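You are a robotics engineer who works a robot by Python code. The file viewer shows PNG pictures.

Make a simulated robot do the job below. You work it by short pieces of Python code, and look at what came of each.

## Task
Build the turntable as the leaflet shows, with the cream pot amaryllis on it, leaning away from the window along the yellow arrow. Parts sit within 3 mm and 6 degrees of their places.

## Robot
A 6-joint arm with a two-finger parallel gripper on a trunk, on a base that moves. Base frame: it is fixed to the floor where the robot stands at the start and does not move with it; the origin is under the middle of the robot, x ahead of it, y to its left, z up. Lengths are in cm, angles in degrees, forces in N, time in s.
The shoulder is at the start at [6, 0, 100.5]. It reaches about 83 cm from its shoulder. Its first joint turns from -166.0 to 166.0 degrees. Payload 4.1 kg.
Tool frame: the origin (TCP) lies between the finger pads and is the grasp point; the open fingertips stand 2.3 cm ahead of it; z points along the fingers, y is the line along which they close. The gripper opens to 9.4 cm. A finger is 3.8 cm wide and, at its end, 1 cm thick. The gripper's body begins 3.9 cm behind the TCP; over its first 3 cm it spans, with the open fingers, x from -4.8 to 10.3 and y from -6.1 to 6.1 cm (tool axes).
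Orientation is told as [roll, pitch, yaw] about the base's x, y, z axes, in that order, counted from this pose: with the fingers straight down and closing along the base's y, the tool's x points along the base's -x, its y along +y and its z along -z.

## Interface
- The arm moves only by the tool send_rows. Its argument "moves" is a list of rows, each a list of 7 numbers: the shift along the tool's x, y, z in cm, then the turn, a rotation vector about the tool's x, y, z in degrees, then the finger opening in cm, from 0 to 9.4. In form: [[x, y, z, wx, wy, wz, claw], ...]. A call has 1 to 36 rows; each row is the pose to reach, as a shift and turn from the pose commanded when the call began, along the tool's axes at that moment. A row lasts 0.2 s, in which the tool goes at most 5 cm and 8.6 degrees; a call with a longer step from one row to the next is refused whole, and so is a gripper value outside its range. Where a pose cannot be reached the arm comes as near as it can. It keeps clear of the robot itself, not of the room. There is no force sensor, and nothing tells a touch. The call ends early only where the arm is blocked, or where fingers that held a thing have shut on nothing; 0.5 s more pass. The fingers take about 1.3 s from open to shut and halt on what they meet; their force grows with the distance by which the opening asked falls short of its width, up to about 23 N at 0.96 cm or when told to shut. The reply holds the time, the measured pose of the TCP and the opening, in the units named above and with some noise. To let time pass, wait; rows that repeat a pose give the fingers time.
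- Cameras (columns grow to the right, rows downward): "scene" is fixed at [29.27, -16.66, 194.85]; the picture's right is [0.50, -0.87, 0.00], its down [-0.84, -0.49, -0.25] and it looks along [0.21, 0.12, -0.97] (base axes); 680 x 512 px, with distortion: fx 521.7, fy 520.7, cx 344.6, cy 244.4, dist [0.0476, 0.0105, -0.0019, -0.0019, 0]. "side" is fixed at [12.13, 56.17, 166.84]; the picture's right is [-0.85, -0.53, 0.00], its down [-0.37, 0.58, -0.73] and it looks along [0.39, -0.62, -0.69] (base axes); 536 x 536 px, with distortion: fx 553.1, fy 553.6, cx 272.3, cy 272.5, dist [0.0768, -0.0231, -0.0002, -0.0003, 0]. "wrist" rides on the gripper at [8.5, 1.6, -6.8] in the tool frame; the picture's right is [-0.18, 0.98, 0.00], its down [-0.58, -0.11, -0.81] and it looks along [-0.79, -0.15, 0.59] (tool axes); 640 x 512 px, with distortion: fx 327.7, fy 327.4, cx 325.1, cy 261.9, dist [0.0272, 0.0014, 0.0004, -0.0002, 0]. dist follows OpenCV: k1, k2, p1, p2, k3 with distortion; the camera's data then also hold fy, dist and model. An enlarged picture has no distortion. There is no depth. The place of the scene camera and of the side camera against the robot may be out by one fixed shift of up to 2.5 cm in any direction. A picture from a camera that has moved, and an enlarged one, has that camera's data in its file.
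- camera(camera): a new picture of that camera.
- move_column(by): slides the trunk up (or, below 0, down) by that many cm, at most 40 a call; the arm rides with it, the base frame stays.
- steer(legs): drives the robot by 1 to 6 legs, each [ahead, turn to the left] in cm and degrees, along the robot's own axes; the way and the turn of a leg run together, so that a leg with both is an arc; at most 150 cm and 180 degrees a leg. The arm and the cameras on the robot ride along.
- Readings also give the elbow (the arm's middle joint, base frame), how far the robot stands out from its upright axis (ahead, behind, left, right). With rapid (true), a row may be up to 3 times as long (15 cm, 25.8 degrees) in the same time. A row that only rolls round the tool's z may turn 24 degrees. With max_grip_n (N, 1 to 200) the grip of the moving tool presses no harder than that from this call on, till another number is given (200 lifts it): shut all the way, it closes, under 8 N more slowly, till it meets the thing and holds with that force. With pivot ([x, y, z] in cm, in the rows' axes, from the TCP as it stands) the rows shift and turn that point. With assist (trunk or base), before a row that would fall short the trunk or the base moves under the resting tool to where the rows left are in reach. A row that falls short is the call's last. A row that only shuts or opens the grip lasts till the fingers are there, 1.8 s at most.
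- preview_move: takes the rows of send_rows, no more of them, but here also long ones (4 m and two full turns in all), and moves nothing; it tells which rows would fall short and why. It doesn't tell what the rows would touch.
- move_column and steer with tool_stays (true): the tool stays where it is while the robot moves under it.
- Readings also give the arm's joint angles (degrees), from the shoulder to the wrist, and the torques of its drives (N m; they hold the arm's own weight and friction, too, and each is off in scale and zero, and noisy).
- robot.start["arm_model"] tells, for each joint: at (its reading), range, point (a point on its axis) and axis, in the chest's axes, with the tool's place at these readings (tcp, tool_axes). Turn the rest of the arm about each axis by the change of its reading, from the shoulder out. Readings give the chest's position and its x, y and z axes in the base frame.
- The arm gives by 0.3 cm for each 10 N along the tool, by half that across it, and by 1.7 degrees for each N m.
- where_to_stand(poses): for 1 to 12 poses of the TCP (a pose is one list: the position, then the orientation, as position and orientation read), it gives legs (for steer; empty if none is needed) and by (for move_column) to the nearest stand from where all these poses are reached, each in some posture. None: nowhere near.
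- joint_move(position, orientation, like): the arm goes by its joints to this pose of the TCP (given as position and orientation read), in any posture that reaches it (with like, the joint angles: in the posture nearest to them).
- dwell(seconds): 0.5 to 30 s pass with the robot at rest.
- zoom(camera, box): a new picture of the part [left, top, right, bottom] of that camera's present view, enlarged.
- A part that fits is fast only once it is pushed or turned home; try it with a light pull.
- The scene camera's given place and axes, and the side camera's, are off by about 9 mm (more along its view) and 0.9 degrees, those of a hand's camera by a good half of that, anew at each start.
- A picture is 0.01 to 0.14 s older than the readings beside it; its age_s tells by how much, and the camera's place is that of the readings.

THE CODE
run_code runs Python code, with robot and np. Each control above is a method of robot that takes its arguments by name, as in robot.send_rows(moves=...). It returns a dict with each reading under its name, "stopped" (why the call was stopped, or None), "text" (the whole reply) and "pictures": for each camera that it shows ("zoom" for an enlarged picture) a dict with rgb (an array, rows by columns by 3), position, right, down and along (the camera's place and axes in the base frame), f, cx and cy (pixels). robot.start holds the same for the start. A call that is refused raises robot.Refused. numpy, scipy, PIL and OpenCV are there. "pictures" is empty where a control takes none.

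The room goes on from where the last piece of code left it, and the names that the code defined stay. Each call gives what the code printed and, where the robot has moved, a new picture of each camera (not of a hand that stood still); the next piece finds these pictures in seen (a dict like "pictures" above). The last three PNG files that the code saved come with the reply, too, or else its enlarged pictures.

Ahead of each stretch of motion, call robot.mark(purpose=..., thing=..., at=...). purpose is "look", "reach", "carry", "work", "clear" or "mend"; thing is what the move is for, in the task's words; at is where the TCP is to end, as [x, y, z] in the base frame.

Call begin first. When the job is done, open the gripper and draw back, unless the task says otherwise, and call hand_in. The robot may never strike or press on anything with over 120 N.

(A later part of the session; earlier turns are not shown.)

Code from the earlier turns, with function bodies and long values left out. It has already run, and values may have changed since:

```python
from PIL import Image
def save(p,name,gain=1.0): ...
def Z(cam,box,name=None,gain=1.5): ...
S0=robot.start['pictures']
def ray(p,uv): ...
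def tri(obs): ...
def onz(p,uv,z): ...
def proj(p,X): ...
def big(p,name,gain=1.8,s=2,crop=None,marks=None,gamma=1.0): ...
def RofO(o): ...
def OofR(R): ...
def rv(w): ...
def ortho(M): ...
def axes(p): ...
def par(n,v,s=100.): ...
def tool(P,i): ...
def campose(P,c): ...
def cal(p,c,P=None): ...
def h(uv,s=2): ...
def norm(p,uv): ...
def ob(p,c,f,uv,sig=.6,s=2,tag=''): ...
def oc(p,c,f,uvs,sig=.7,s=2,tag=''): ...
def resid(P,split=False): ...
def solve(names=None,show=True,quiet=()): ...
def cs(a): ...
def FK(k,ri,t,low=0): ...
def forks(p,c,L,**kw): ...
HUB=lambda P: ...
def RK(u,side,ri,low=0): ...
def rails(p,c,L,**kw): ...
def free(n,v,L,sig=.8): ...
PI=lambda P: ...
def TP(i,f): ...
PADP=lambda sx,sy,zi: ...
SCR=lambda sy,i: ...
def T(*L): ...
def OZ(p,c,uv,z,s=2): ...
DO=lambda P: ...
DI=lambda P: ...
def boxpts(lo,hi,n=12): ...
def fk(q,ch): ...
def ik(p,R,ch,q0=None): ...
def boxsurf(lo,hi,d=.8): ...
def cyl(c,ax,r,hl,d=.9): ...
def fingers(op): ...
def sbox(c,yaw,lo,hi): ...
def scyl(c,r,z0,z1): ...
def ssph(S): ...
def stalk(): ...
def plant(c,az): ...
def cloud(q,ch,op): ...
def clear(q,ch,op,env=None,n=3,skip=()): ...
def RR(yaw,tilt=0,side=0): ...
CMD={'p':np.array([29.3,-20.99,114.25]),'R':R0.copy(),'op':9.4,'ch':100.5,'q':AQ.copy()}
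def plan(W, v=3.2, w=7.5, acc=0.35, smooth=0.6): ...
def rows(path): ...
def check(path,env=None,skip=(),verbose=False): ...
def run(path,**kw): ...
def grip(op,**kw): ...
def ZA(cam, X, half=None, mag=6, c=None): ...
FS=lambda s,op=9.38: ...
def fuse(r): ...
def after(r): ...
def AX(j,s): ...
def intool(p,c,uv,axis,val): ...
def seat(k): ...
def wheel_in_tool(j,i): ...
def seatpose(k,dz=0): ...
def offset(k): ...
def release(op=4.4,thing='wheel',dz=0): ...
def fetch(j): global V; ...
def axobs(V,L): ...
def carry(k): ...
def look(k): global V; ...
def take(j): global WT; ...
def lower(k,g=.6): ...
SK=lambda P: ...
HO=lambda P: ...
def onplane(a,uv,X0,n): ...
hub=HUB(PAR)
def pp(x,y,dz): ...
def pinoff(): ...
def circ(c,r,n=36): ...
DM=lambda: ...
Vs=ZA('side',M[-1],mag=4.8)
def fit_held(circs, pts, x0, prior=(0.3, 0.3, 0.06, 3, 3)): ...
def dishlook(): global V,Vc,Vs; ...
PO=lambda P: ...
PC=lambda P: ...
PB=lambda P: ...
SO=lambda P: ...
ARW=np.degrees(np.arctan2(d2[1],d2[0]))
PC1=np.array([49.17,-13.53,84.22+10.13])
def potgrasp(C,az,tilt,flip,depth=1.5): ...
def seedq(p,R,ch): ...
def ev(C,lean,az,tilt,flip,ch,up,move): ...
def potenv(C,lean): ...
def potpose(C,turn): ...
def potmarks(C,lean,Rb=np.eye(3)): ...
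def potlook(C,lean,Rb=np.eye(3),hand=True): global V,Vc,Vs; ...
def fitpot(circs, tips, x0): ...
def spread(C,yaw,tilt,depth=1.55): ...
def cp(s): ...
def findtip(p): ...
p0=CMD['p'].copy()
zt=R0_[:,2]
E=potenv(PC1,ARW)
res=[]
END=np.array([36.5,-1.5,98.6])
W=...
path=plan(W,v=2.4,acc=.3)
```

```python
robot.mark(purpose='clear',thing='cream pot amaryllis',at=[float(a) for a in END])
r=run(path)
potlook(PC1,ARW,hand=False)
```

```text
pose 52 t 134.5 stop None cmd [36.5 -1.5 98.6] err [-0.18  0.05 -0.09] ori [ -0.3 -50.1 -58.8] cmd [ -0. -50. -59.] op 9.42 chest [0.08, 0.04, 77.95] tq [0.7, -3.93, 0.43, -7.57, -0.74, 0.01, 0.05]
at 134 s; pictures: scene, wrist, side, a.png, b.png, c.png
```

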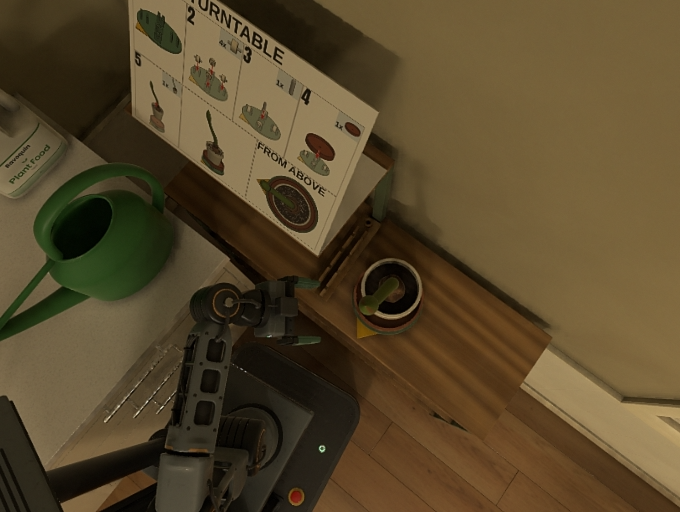

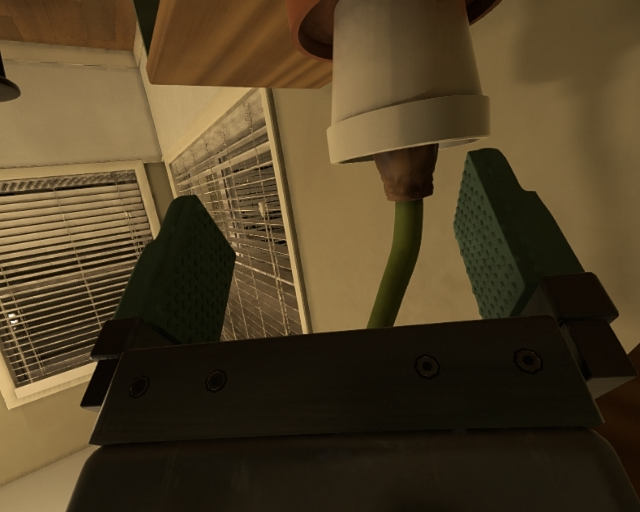

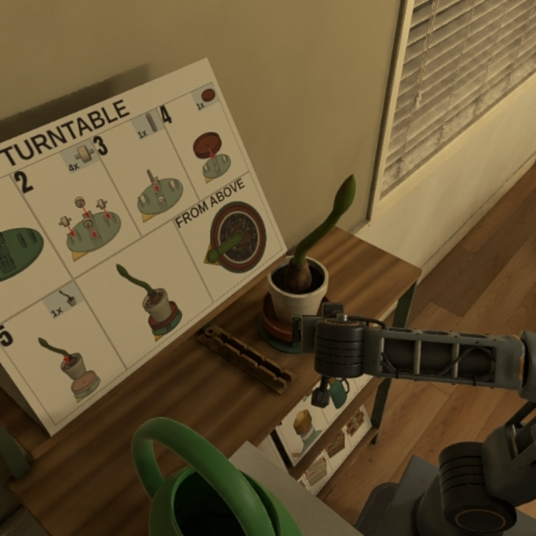

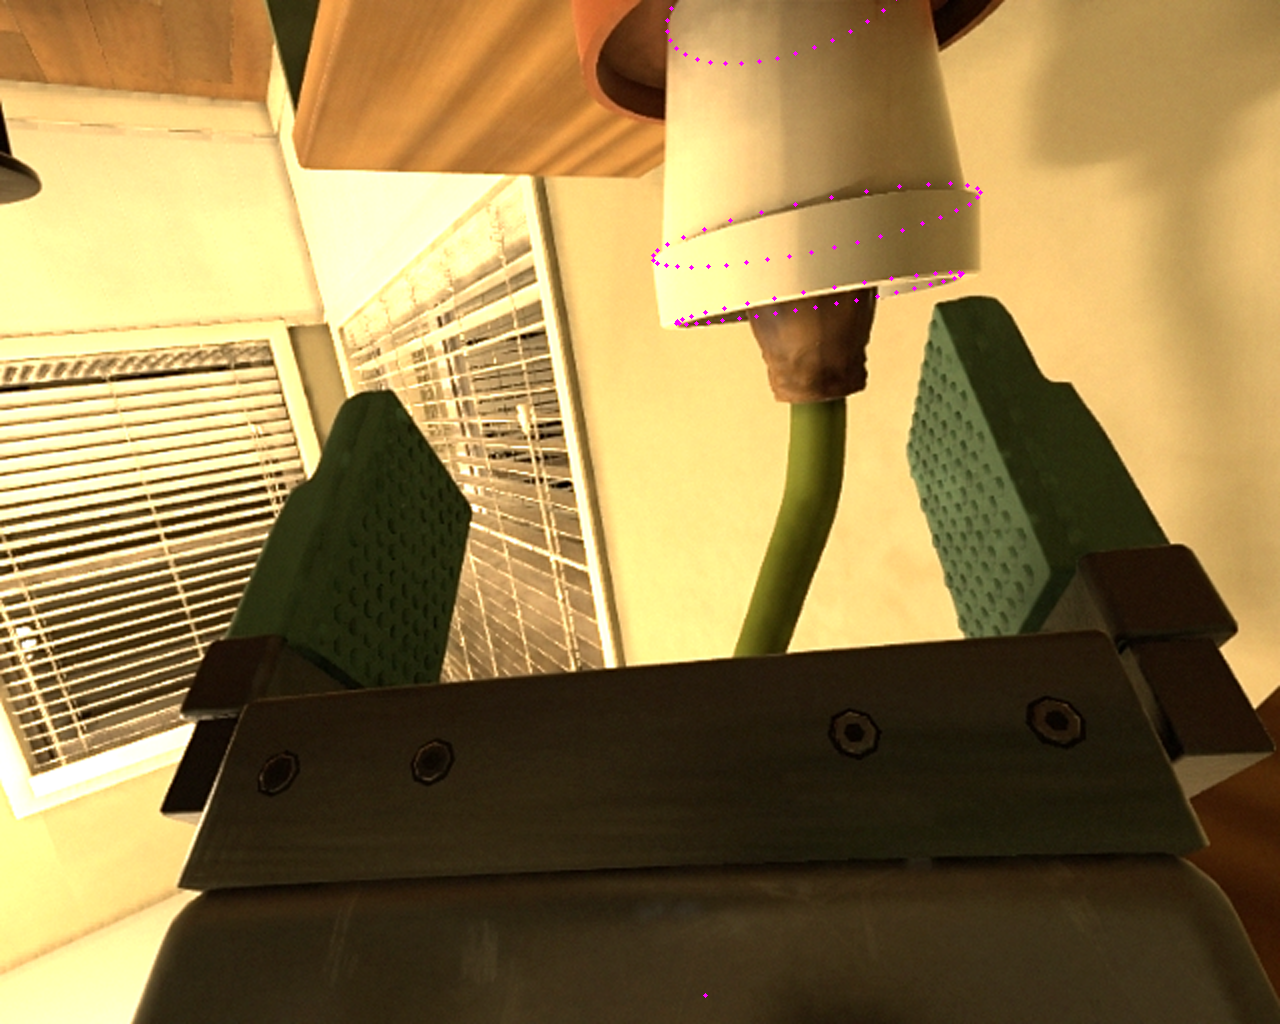

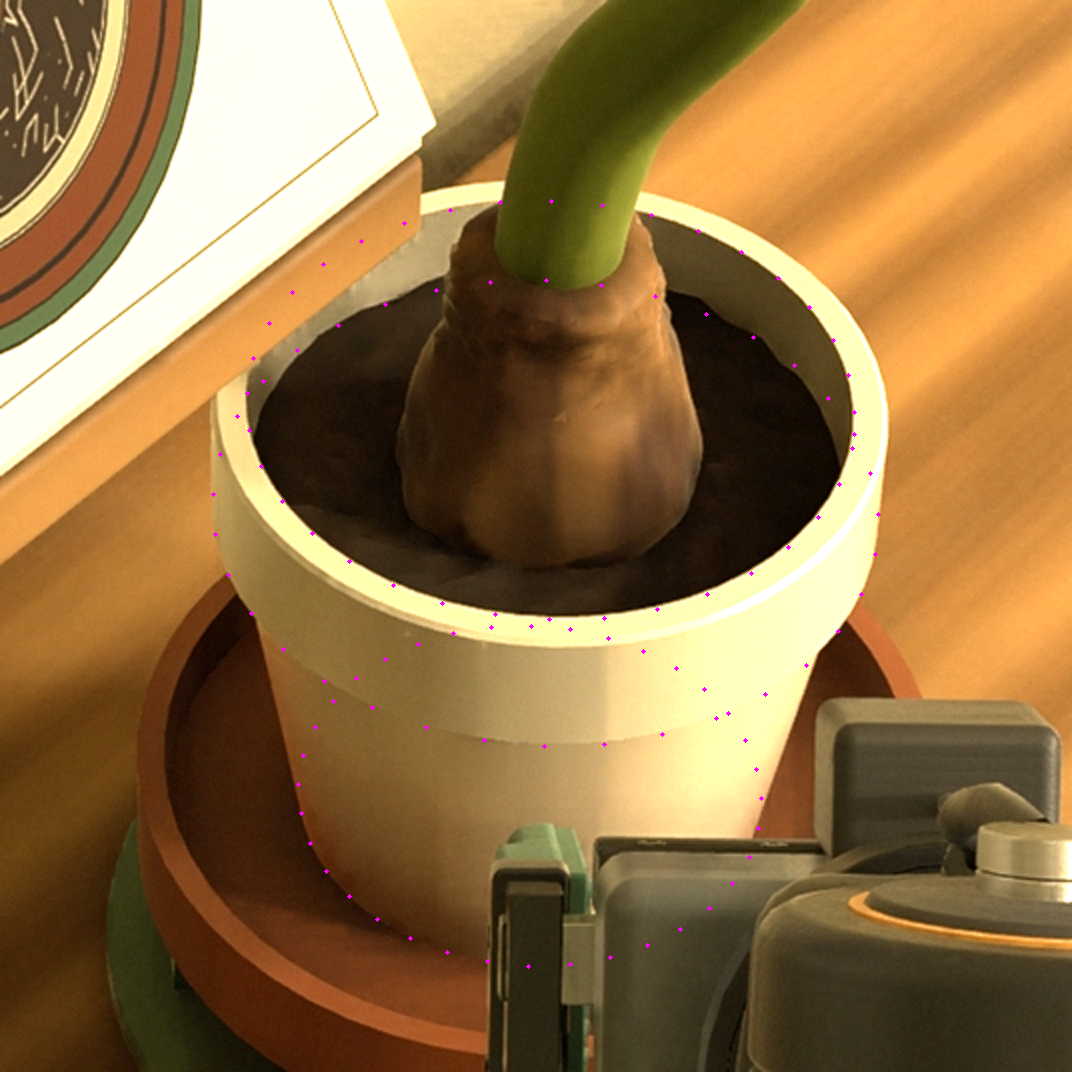

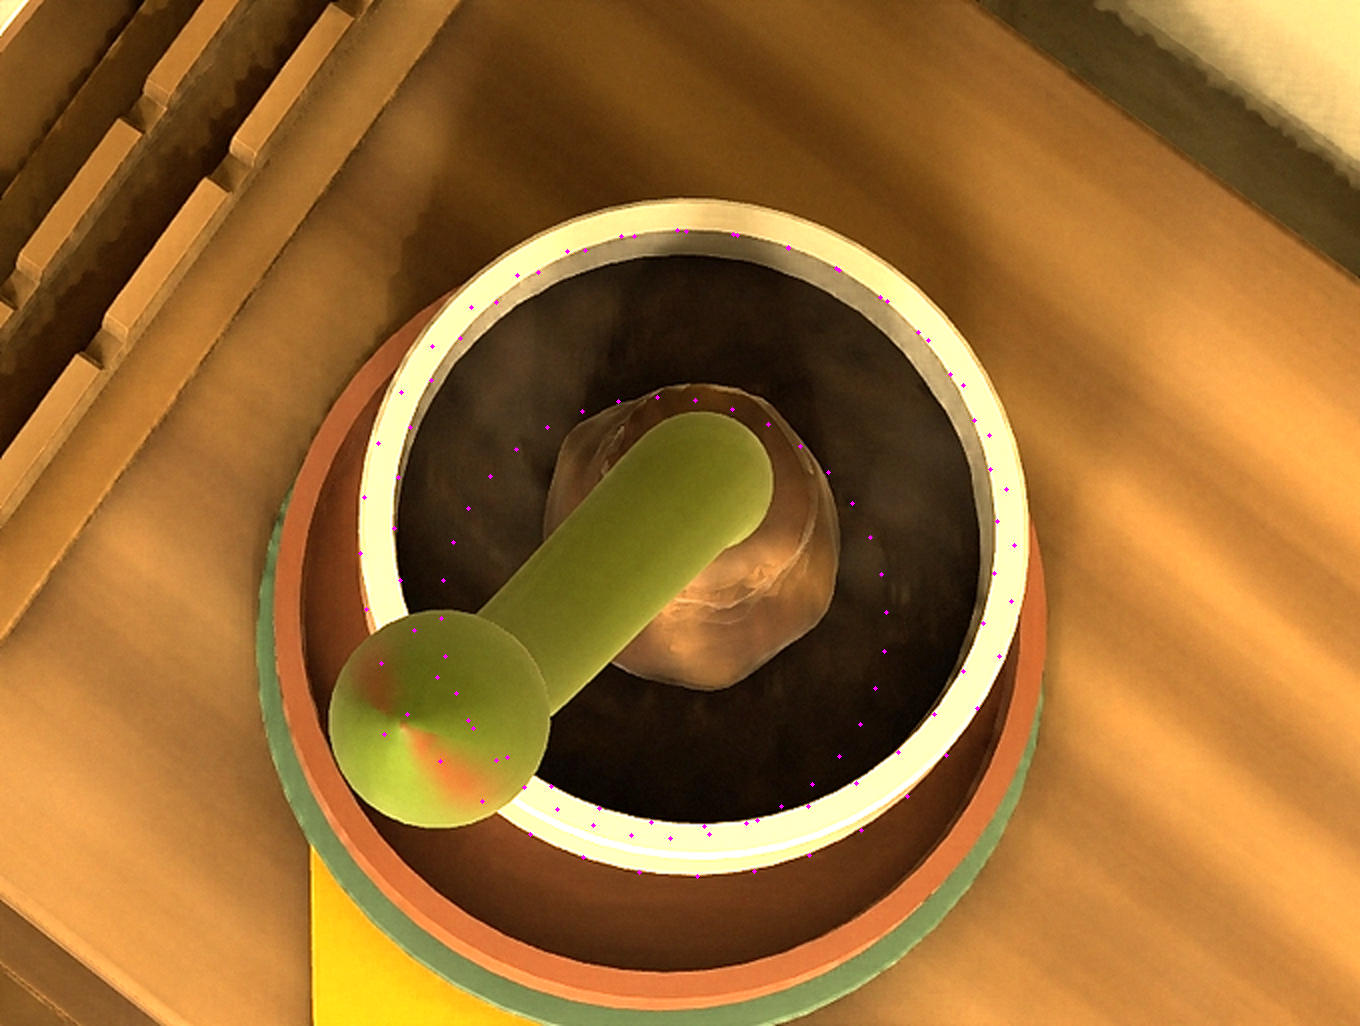

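```python
Vt=ZA('side',PC1+cs(ARW)*9.62+[0,0,24],mag=5.5)
x=fitpot([(Vc,'scene',5.4,0,[(690,230),(838,268),(950,376),(994,520),(962,670),(855,781),(700,823),(560,790),(394,530),(430,380),(540,270)]),
 (Vs,'side',5.4,0,[(247,395),(283,497),(394,581),(550,615),(707,590),(816,514),(852,415),(778,276),(452,208)]),
 (Vs,'side',6,-2.52,[(372,705),(484,738),(545,743),(662,732)])],[(Vc,'scene',(403,726)),(Vt,'side',(563,340))],[*PC1,0,0,ARW])
print('off hub',(x[:2]-hub[:2]).round(2),'lean err',round(x[5]-ARW,1))
Va=ZA('scene',np.array([hub[0]-1.5,hub[1],81]),mag=5)
M=np.r_[circ([hub[0],hub[1],85.4],7.5),[[*(hub[:2]+cs(ARW)[:2]*d),80.15] for d in (9,10,11,12,13)]]
big(Va,'a.png',2.2,marks=proj(cal(Va,'scene'),M))
now=robot.camera(camera='scene')['pictures']['scene']['rgb'];nows=robot.camera(camera='side')['pictures']['side']['rgb']
Image.fromarray(np.clip(np.hstack([S0['scene']['rgb'],now])*1.7,0,255).astype(np.uint8)).save('b.png')
Image.fromarray(np.clip(np.hstack([S0['side']['rgb'],nows])*1.7,0,255).astype(np.uint8)).save('c.png')
```

```text
pot [ 49.17 -13.51  94.42   0.31   0.4  171.89] rms 0.51 tilt 0.5 toward -37.0 foot centre [ 49.1  -13.45  84.29] lowest 84.26
off hub [-0.01 -0.02] lean err 0.2
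at 134 s; pictures: a.png, b.png, c.png
```

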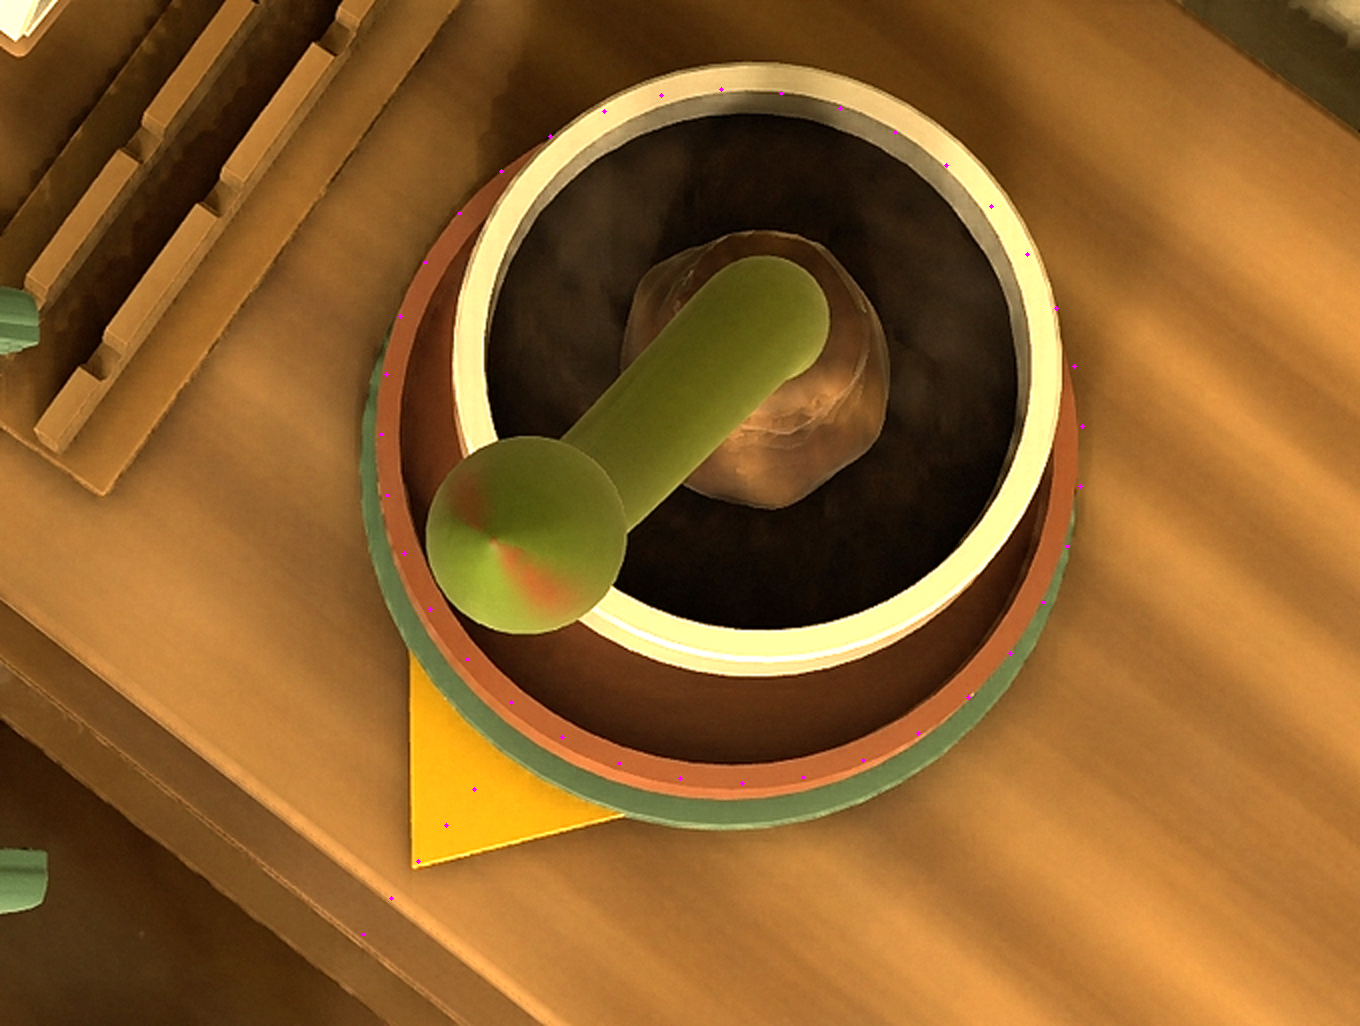

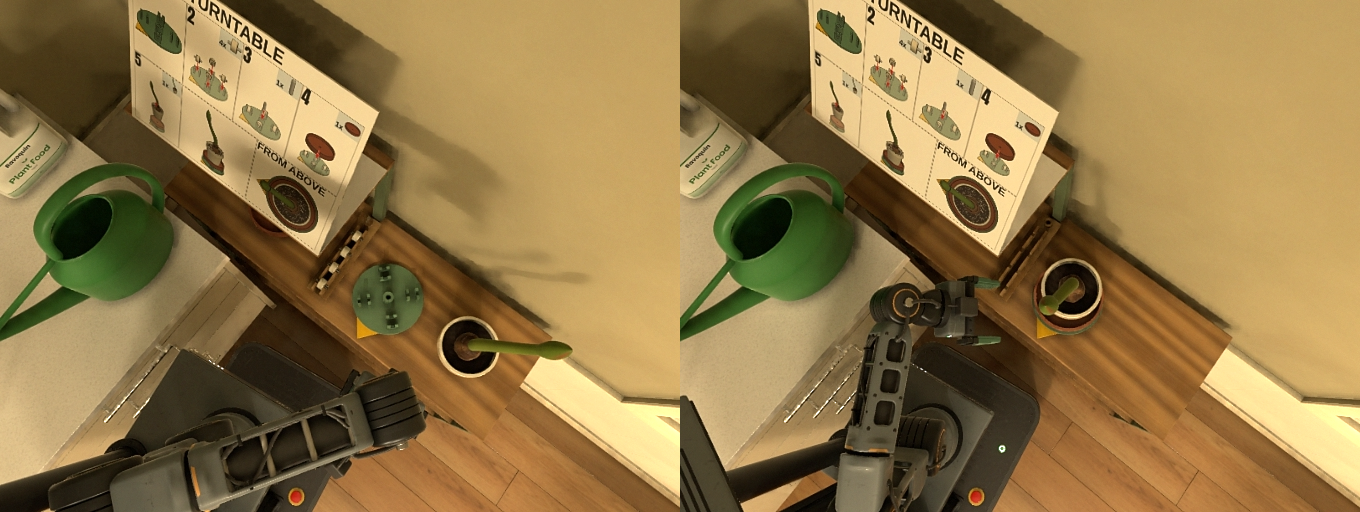

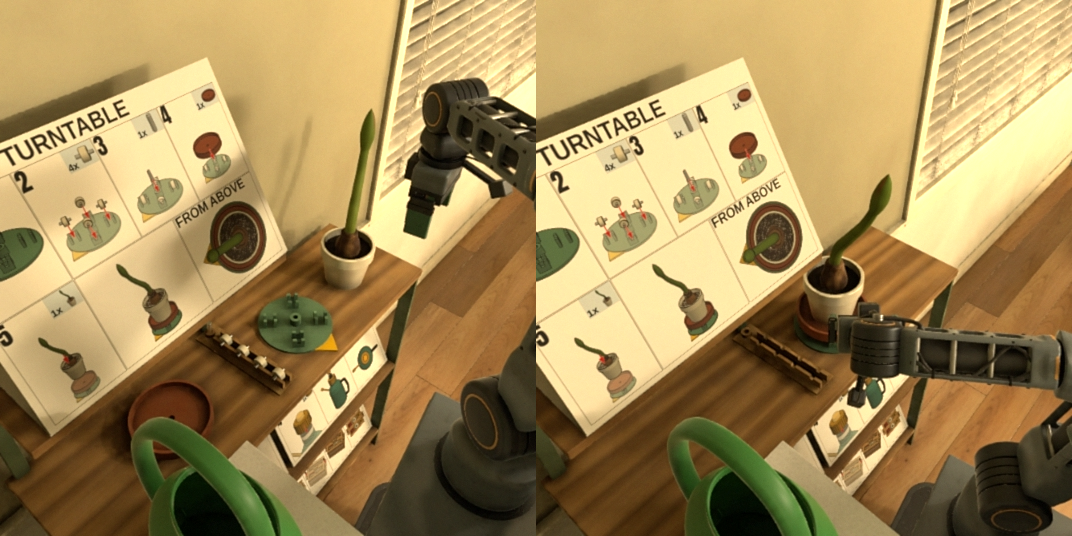

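Request:
hand_in()

```text
Handed in.
```

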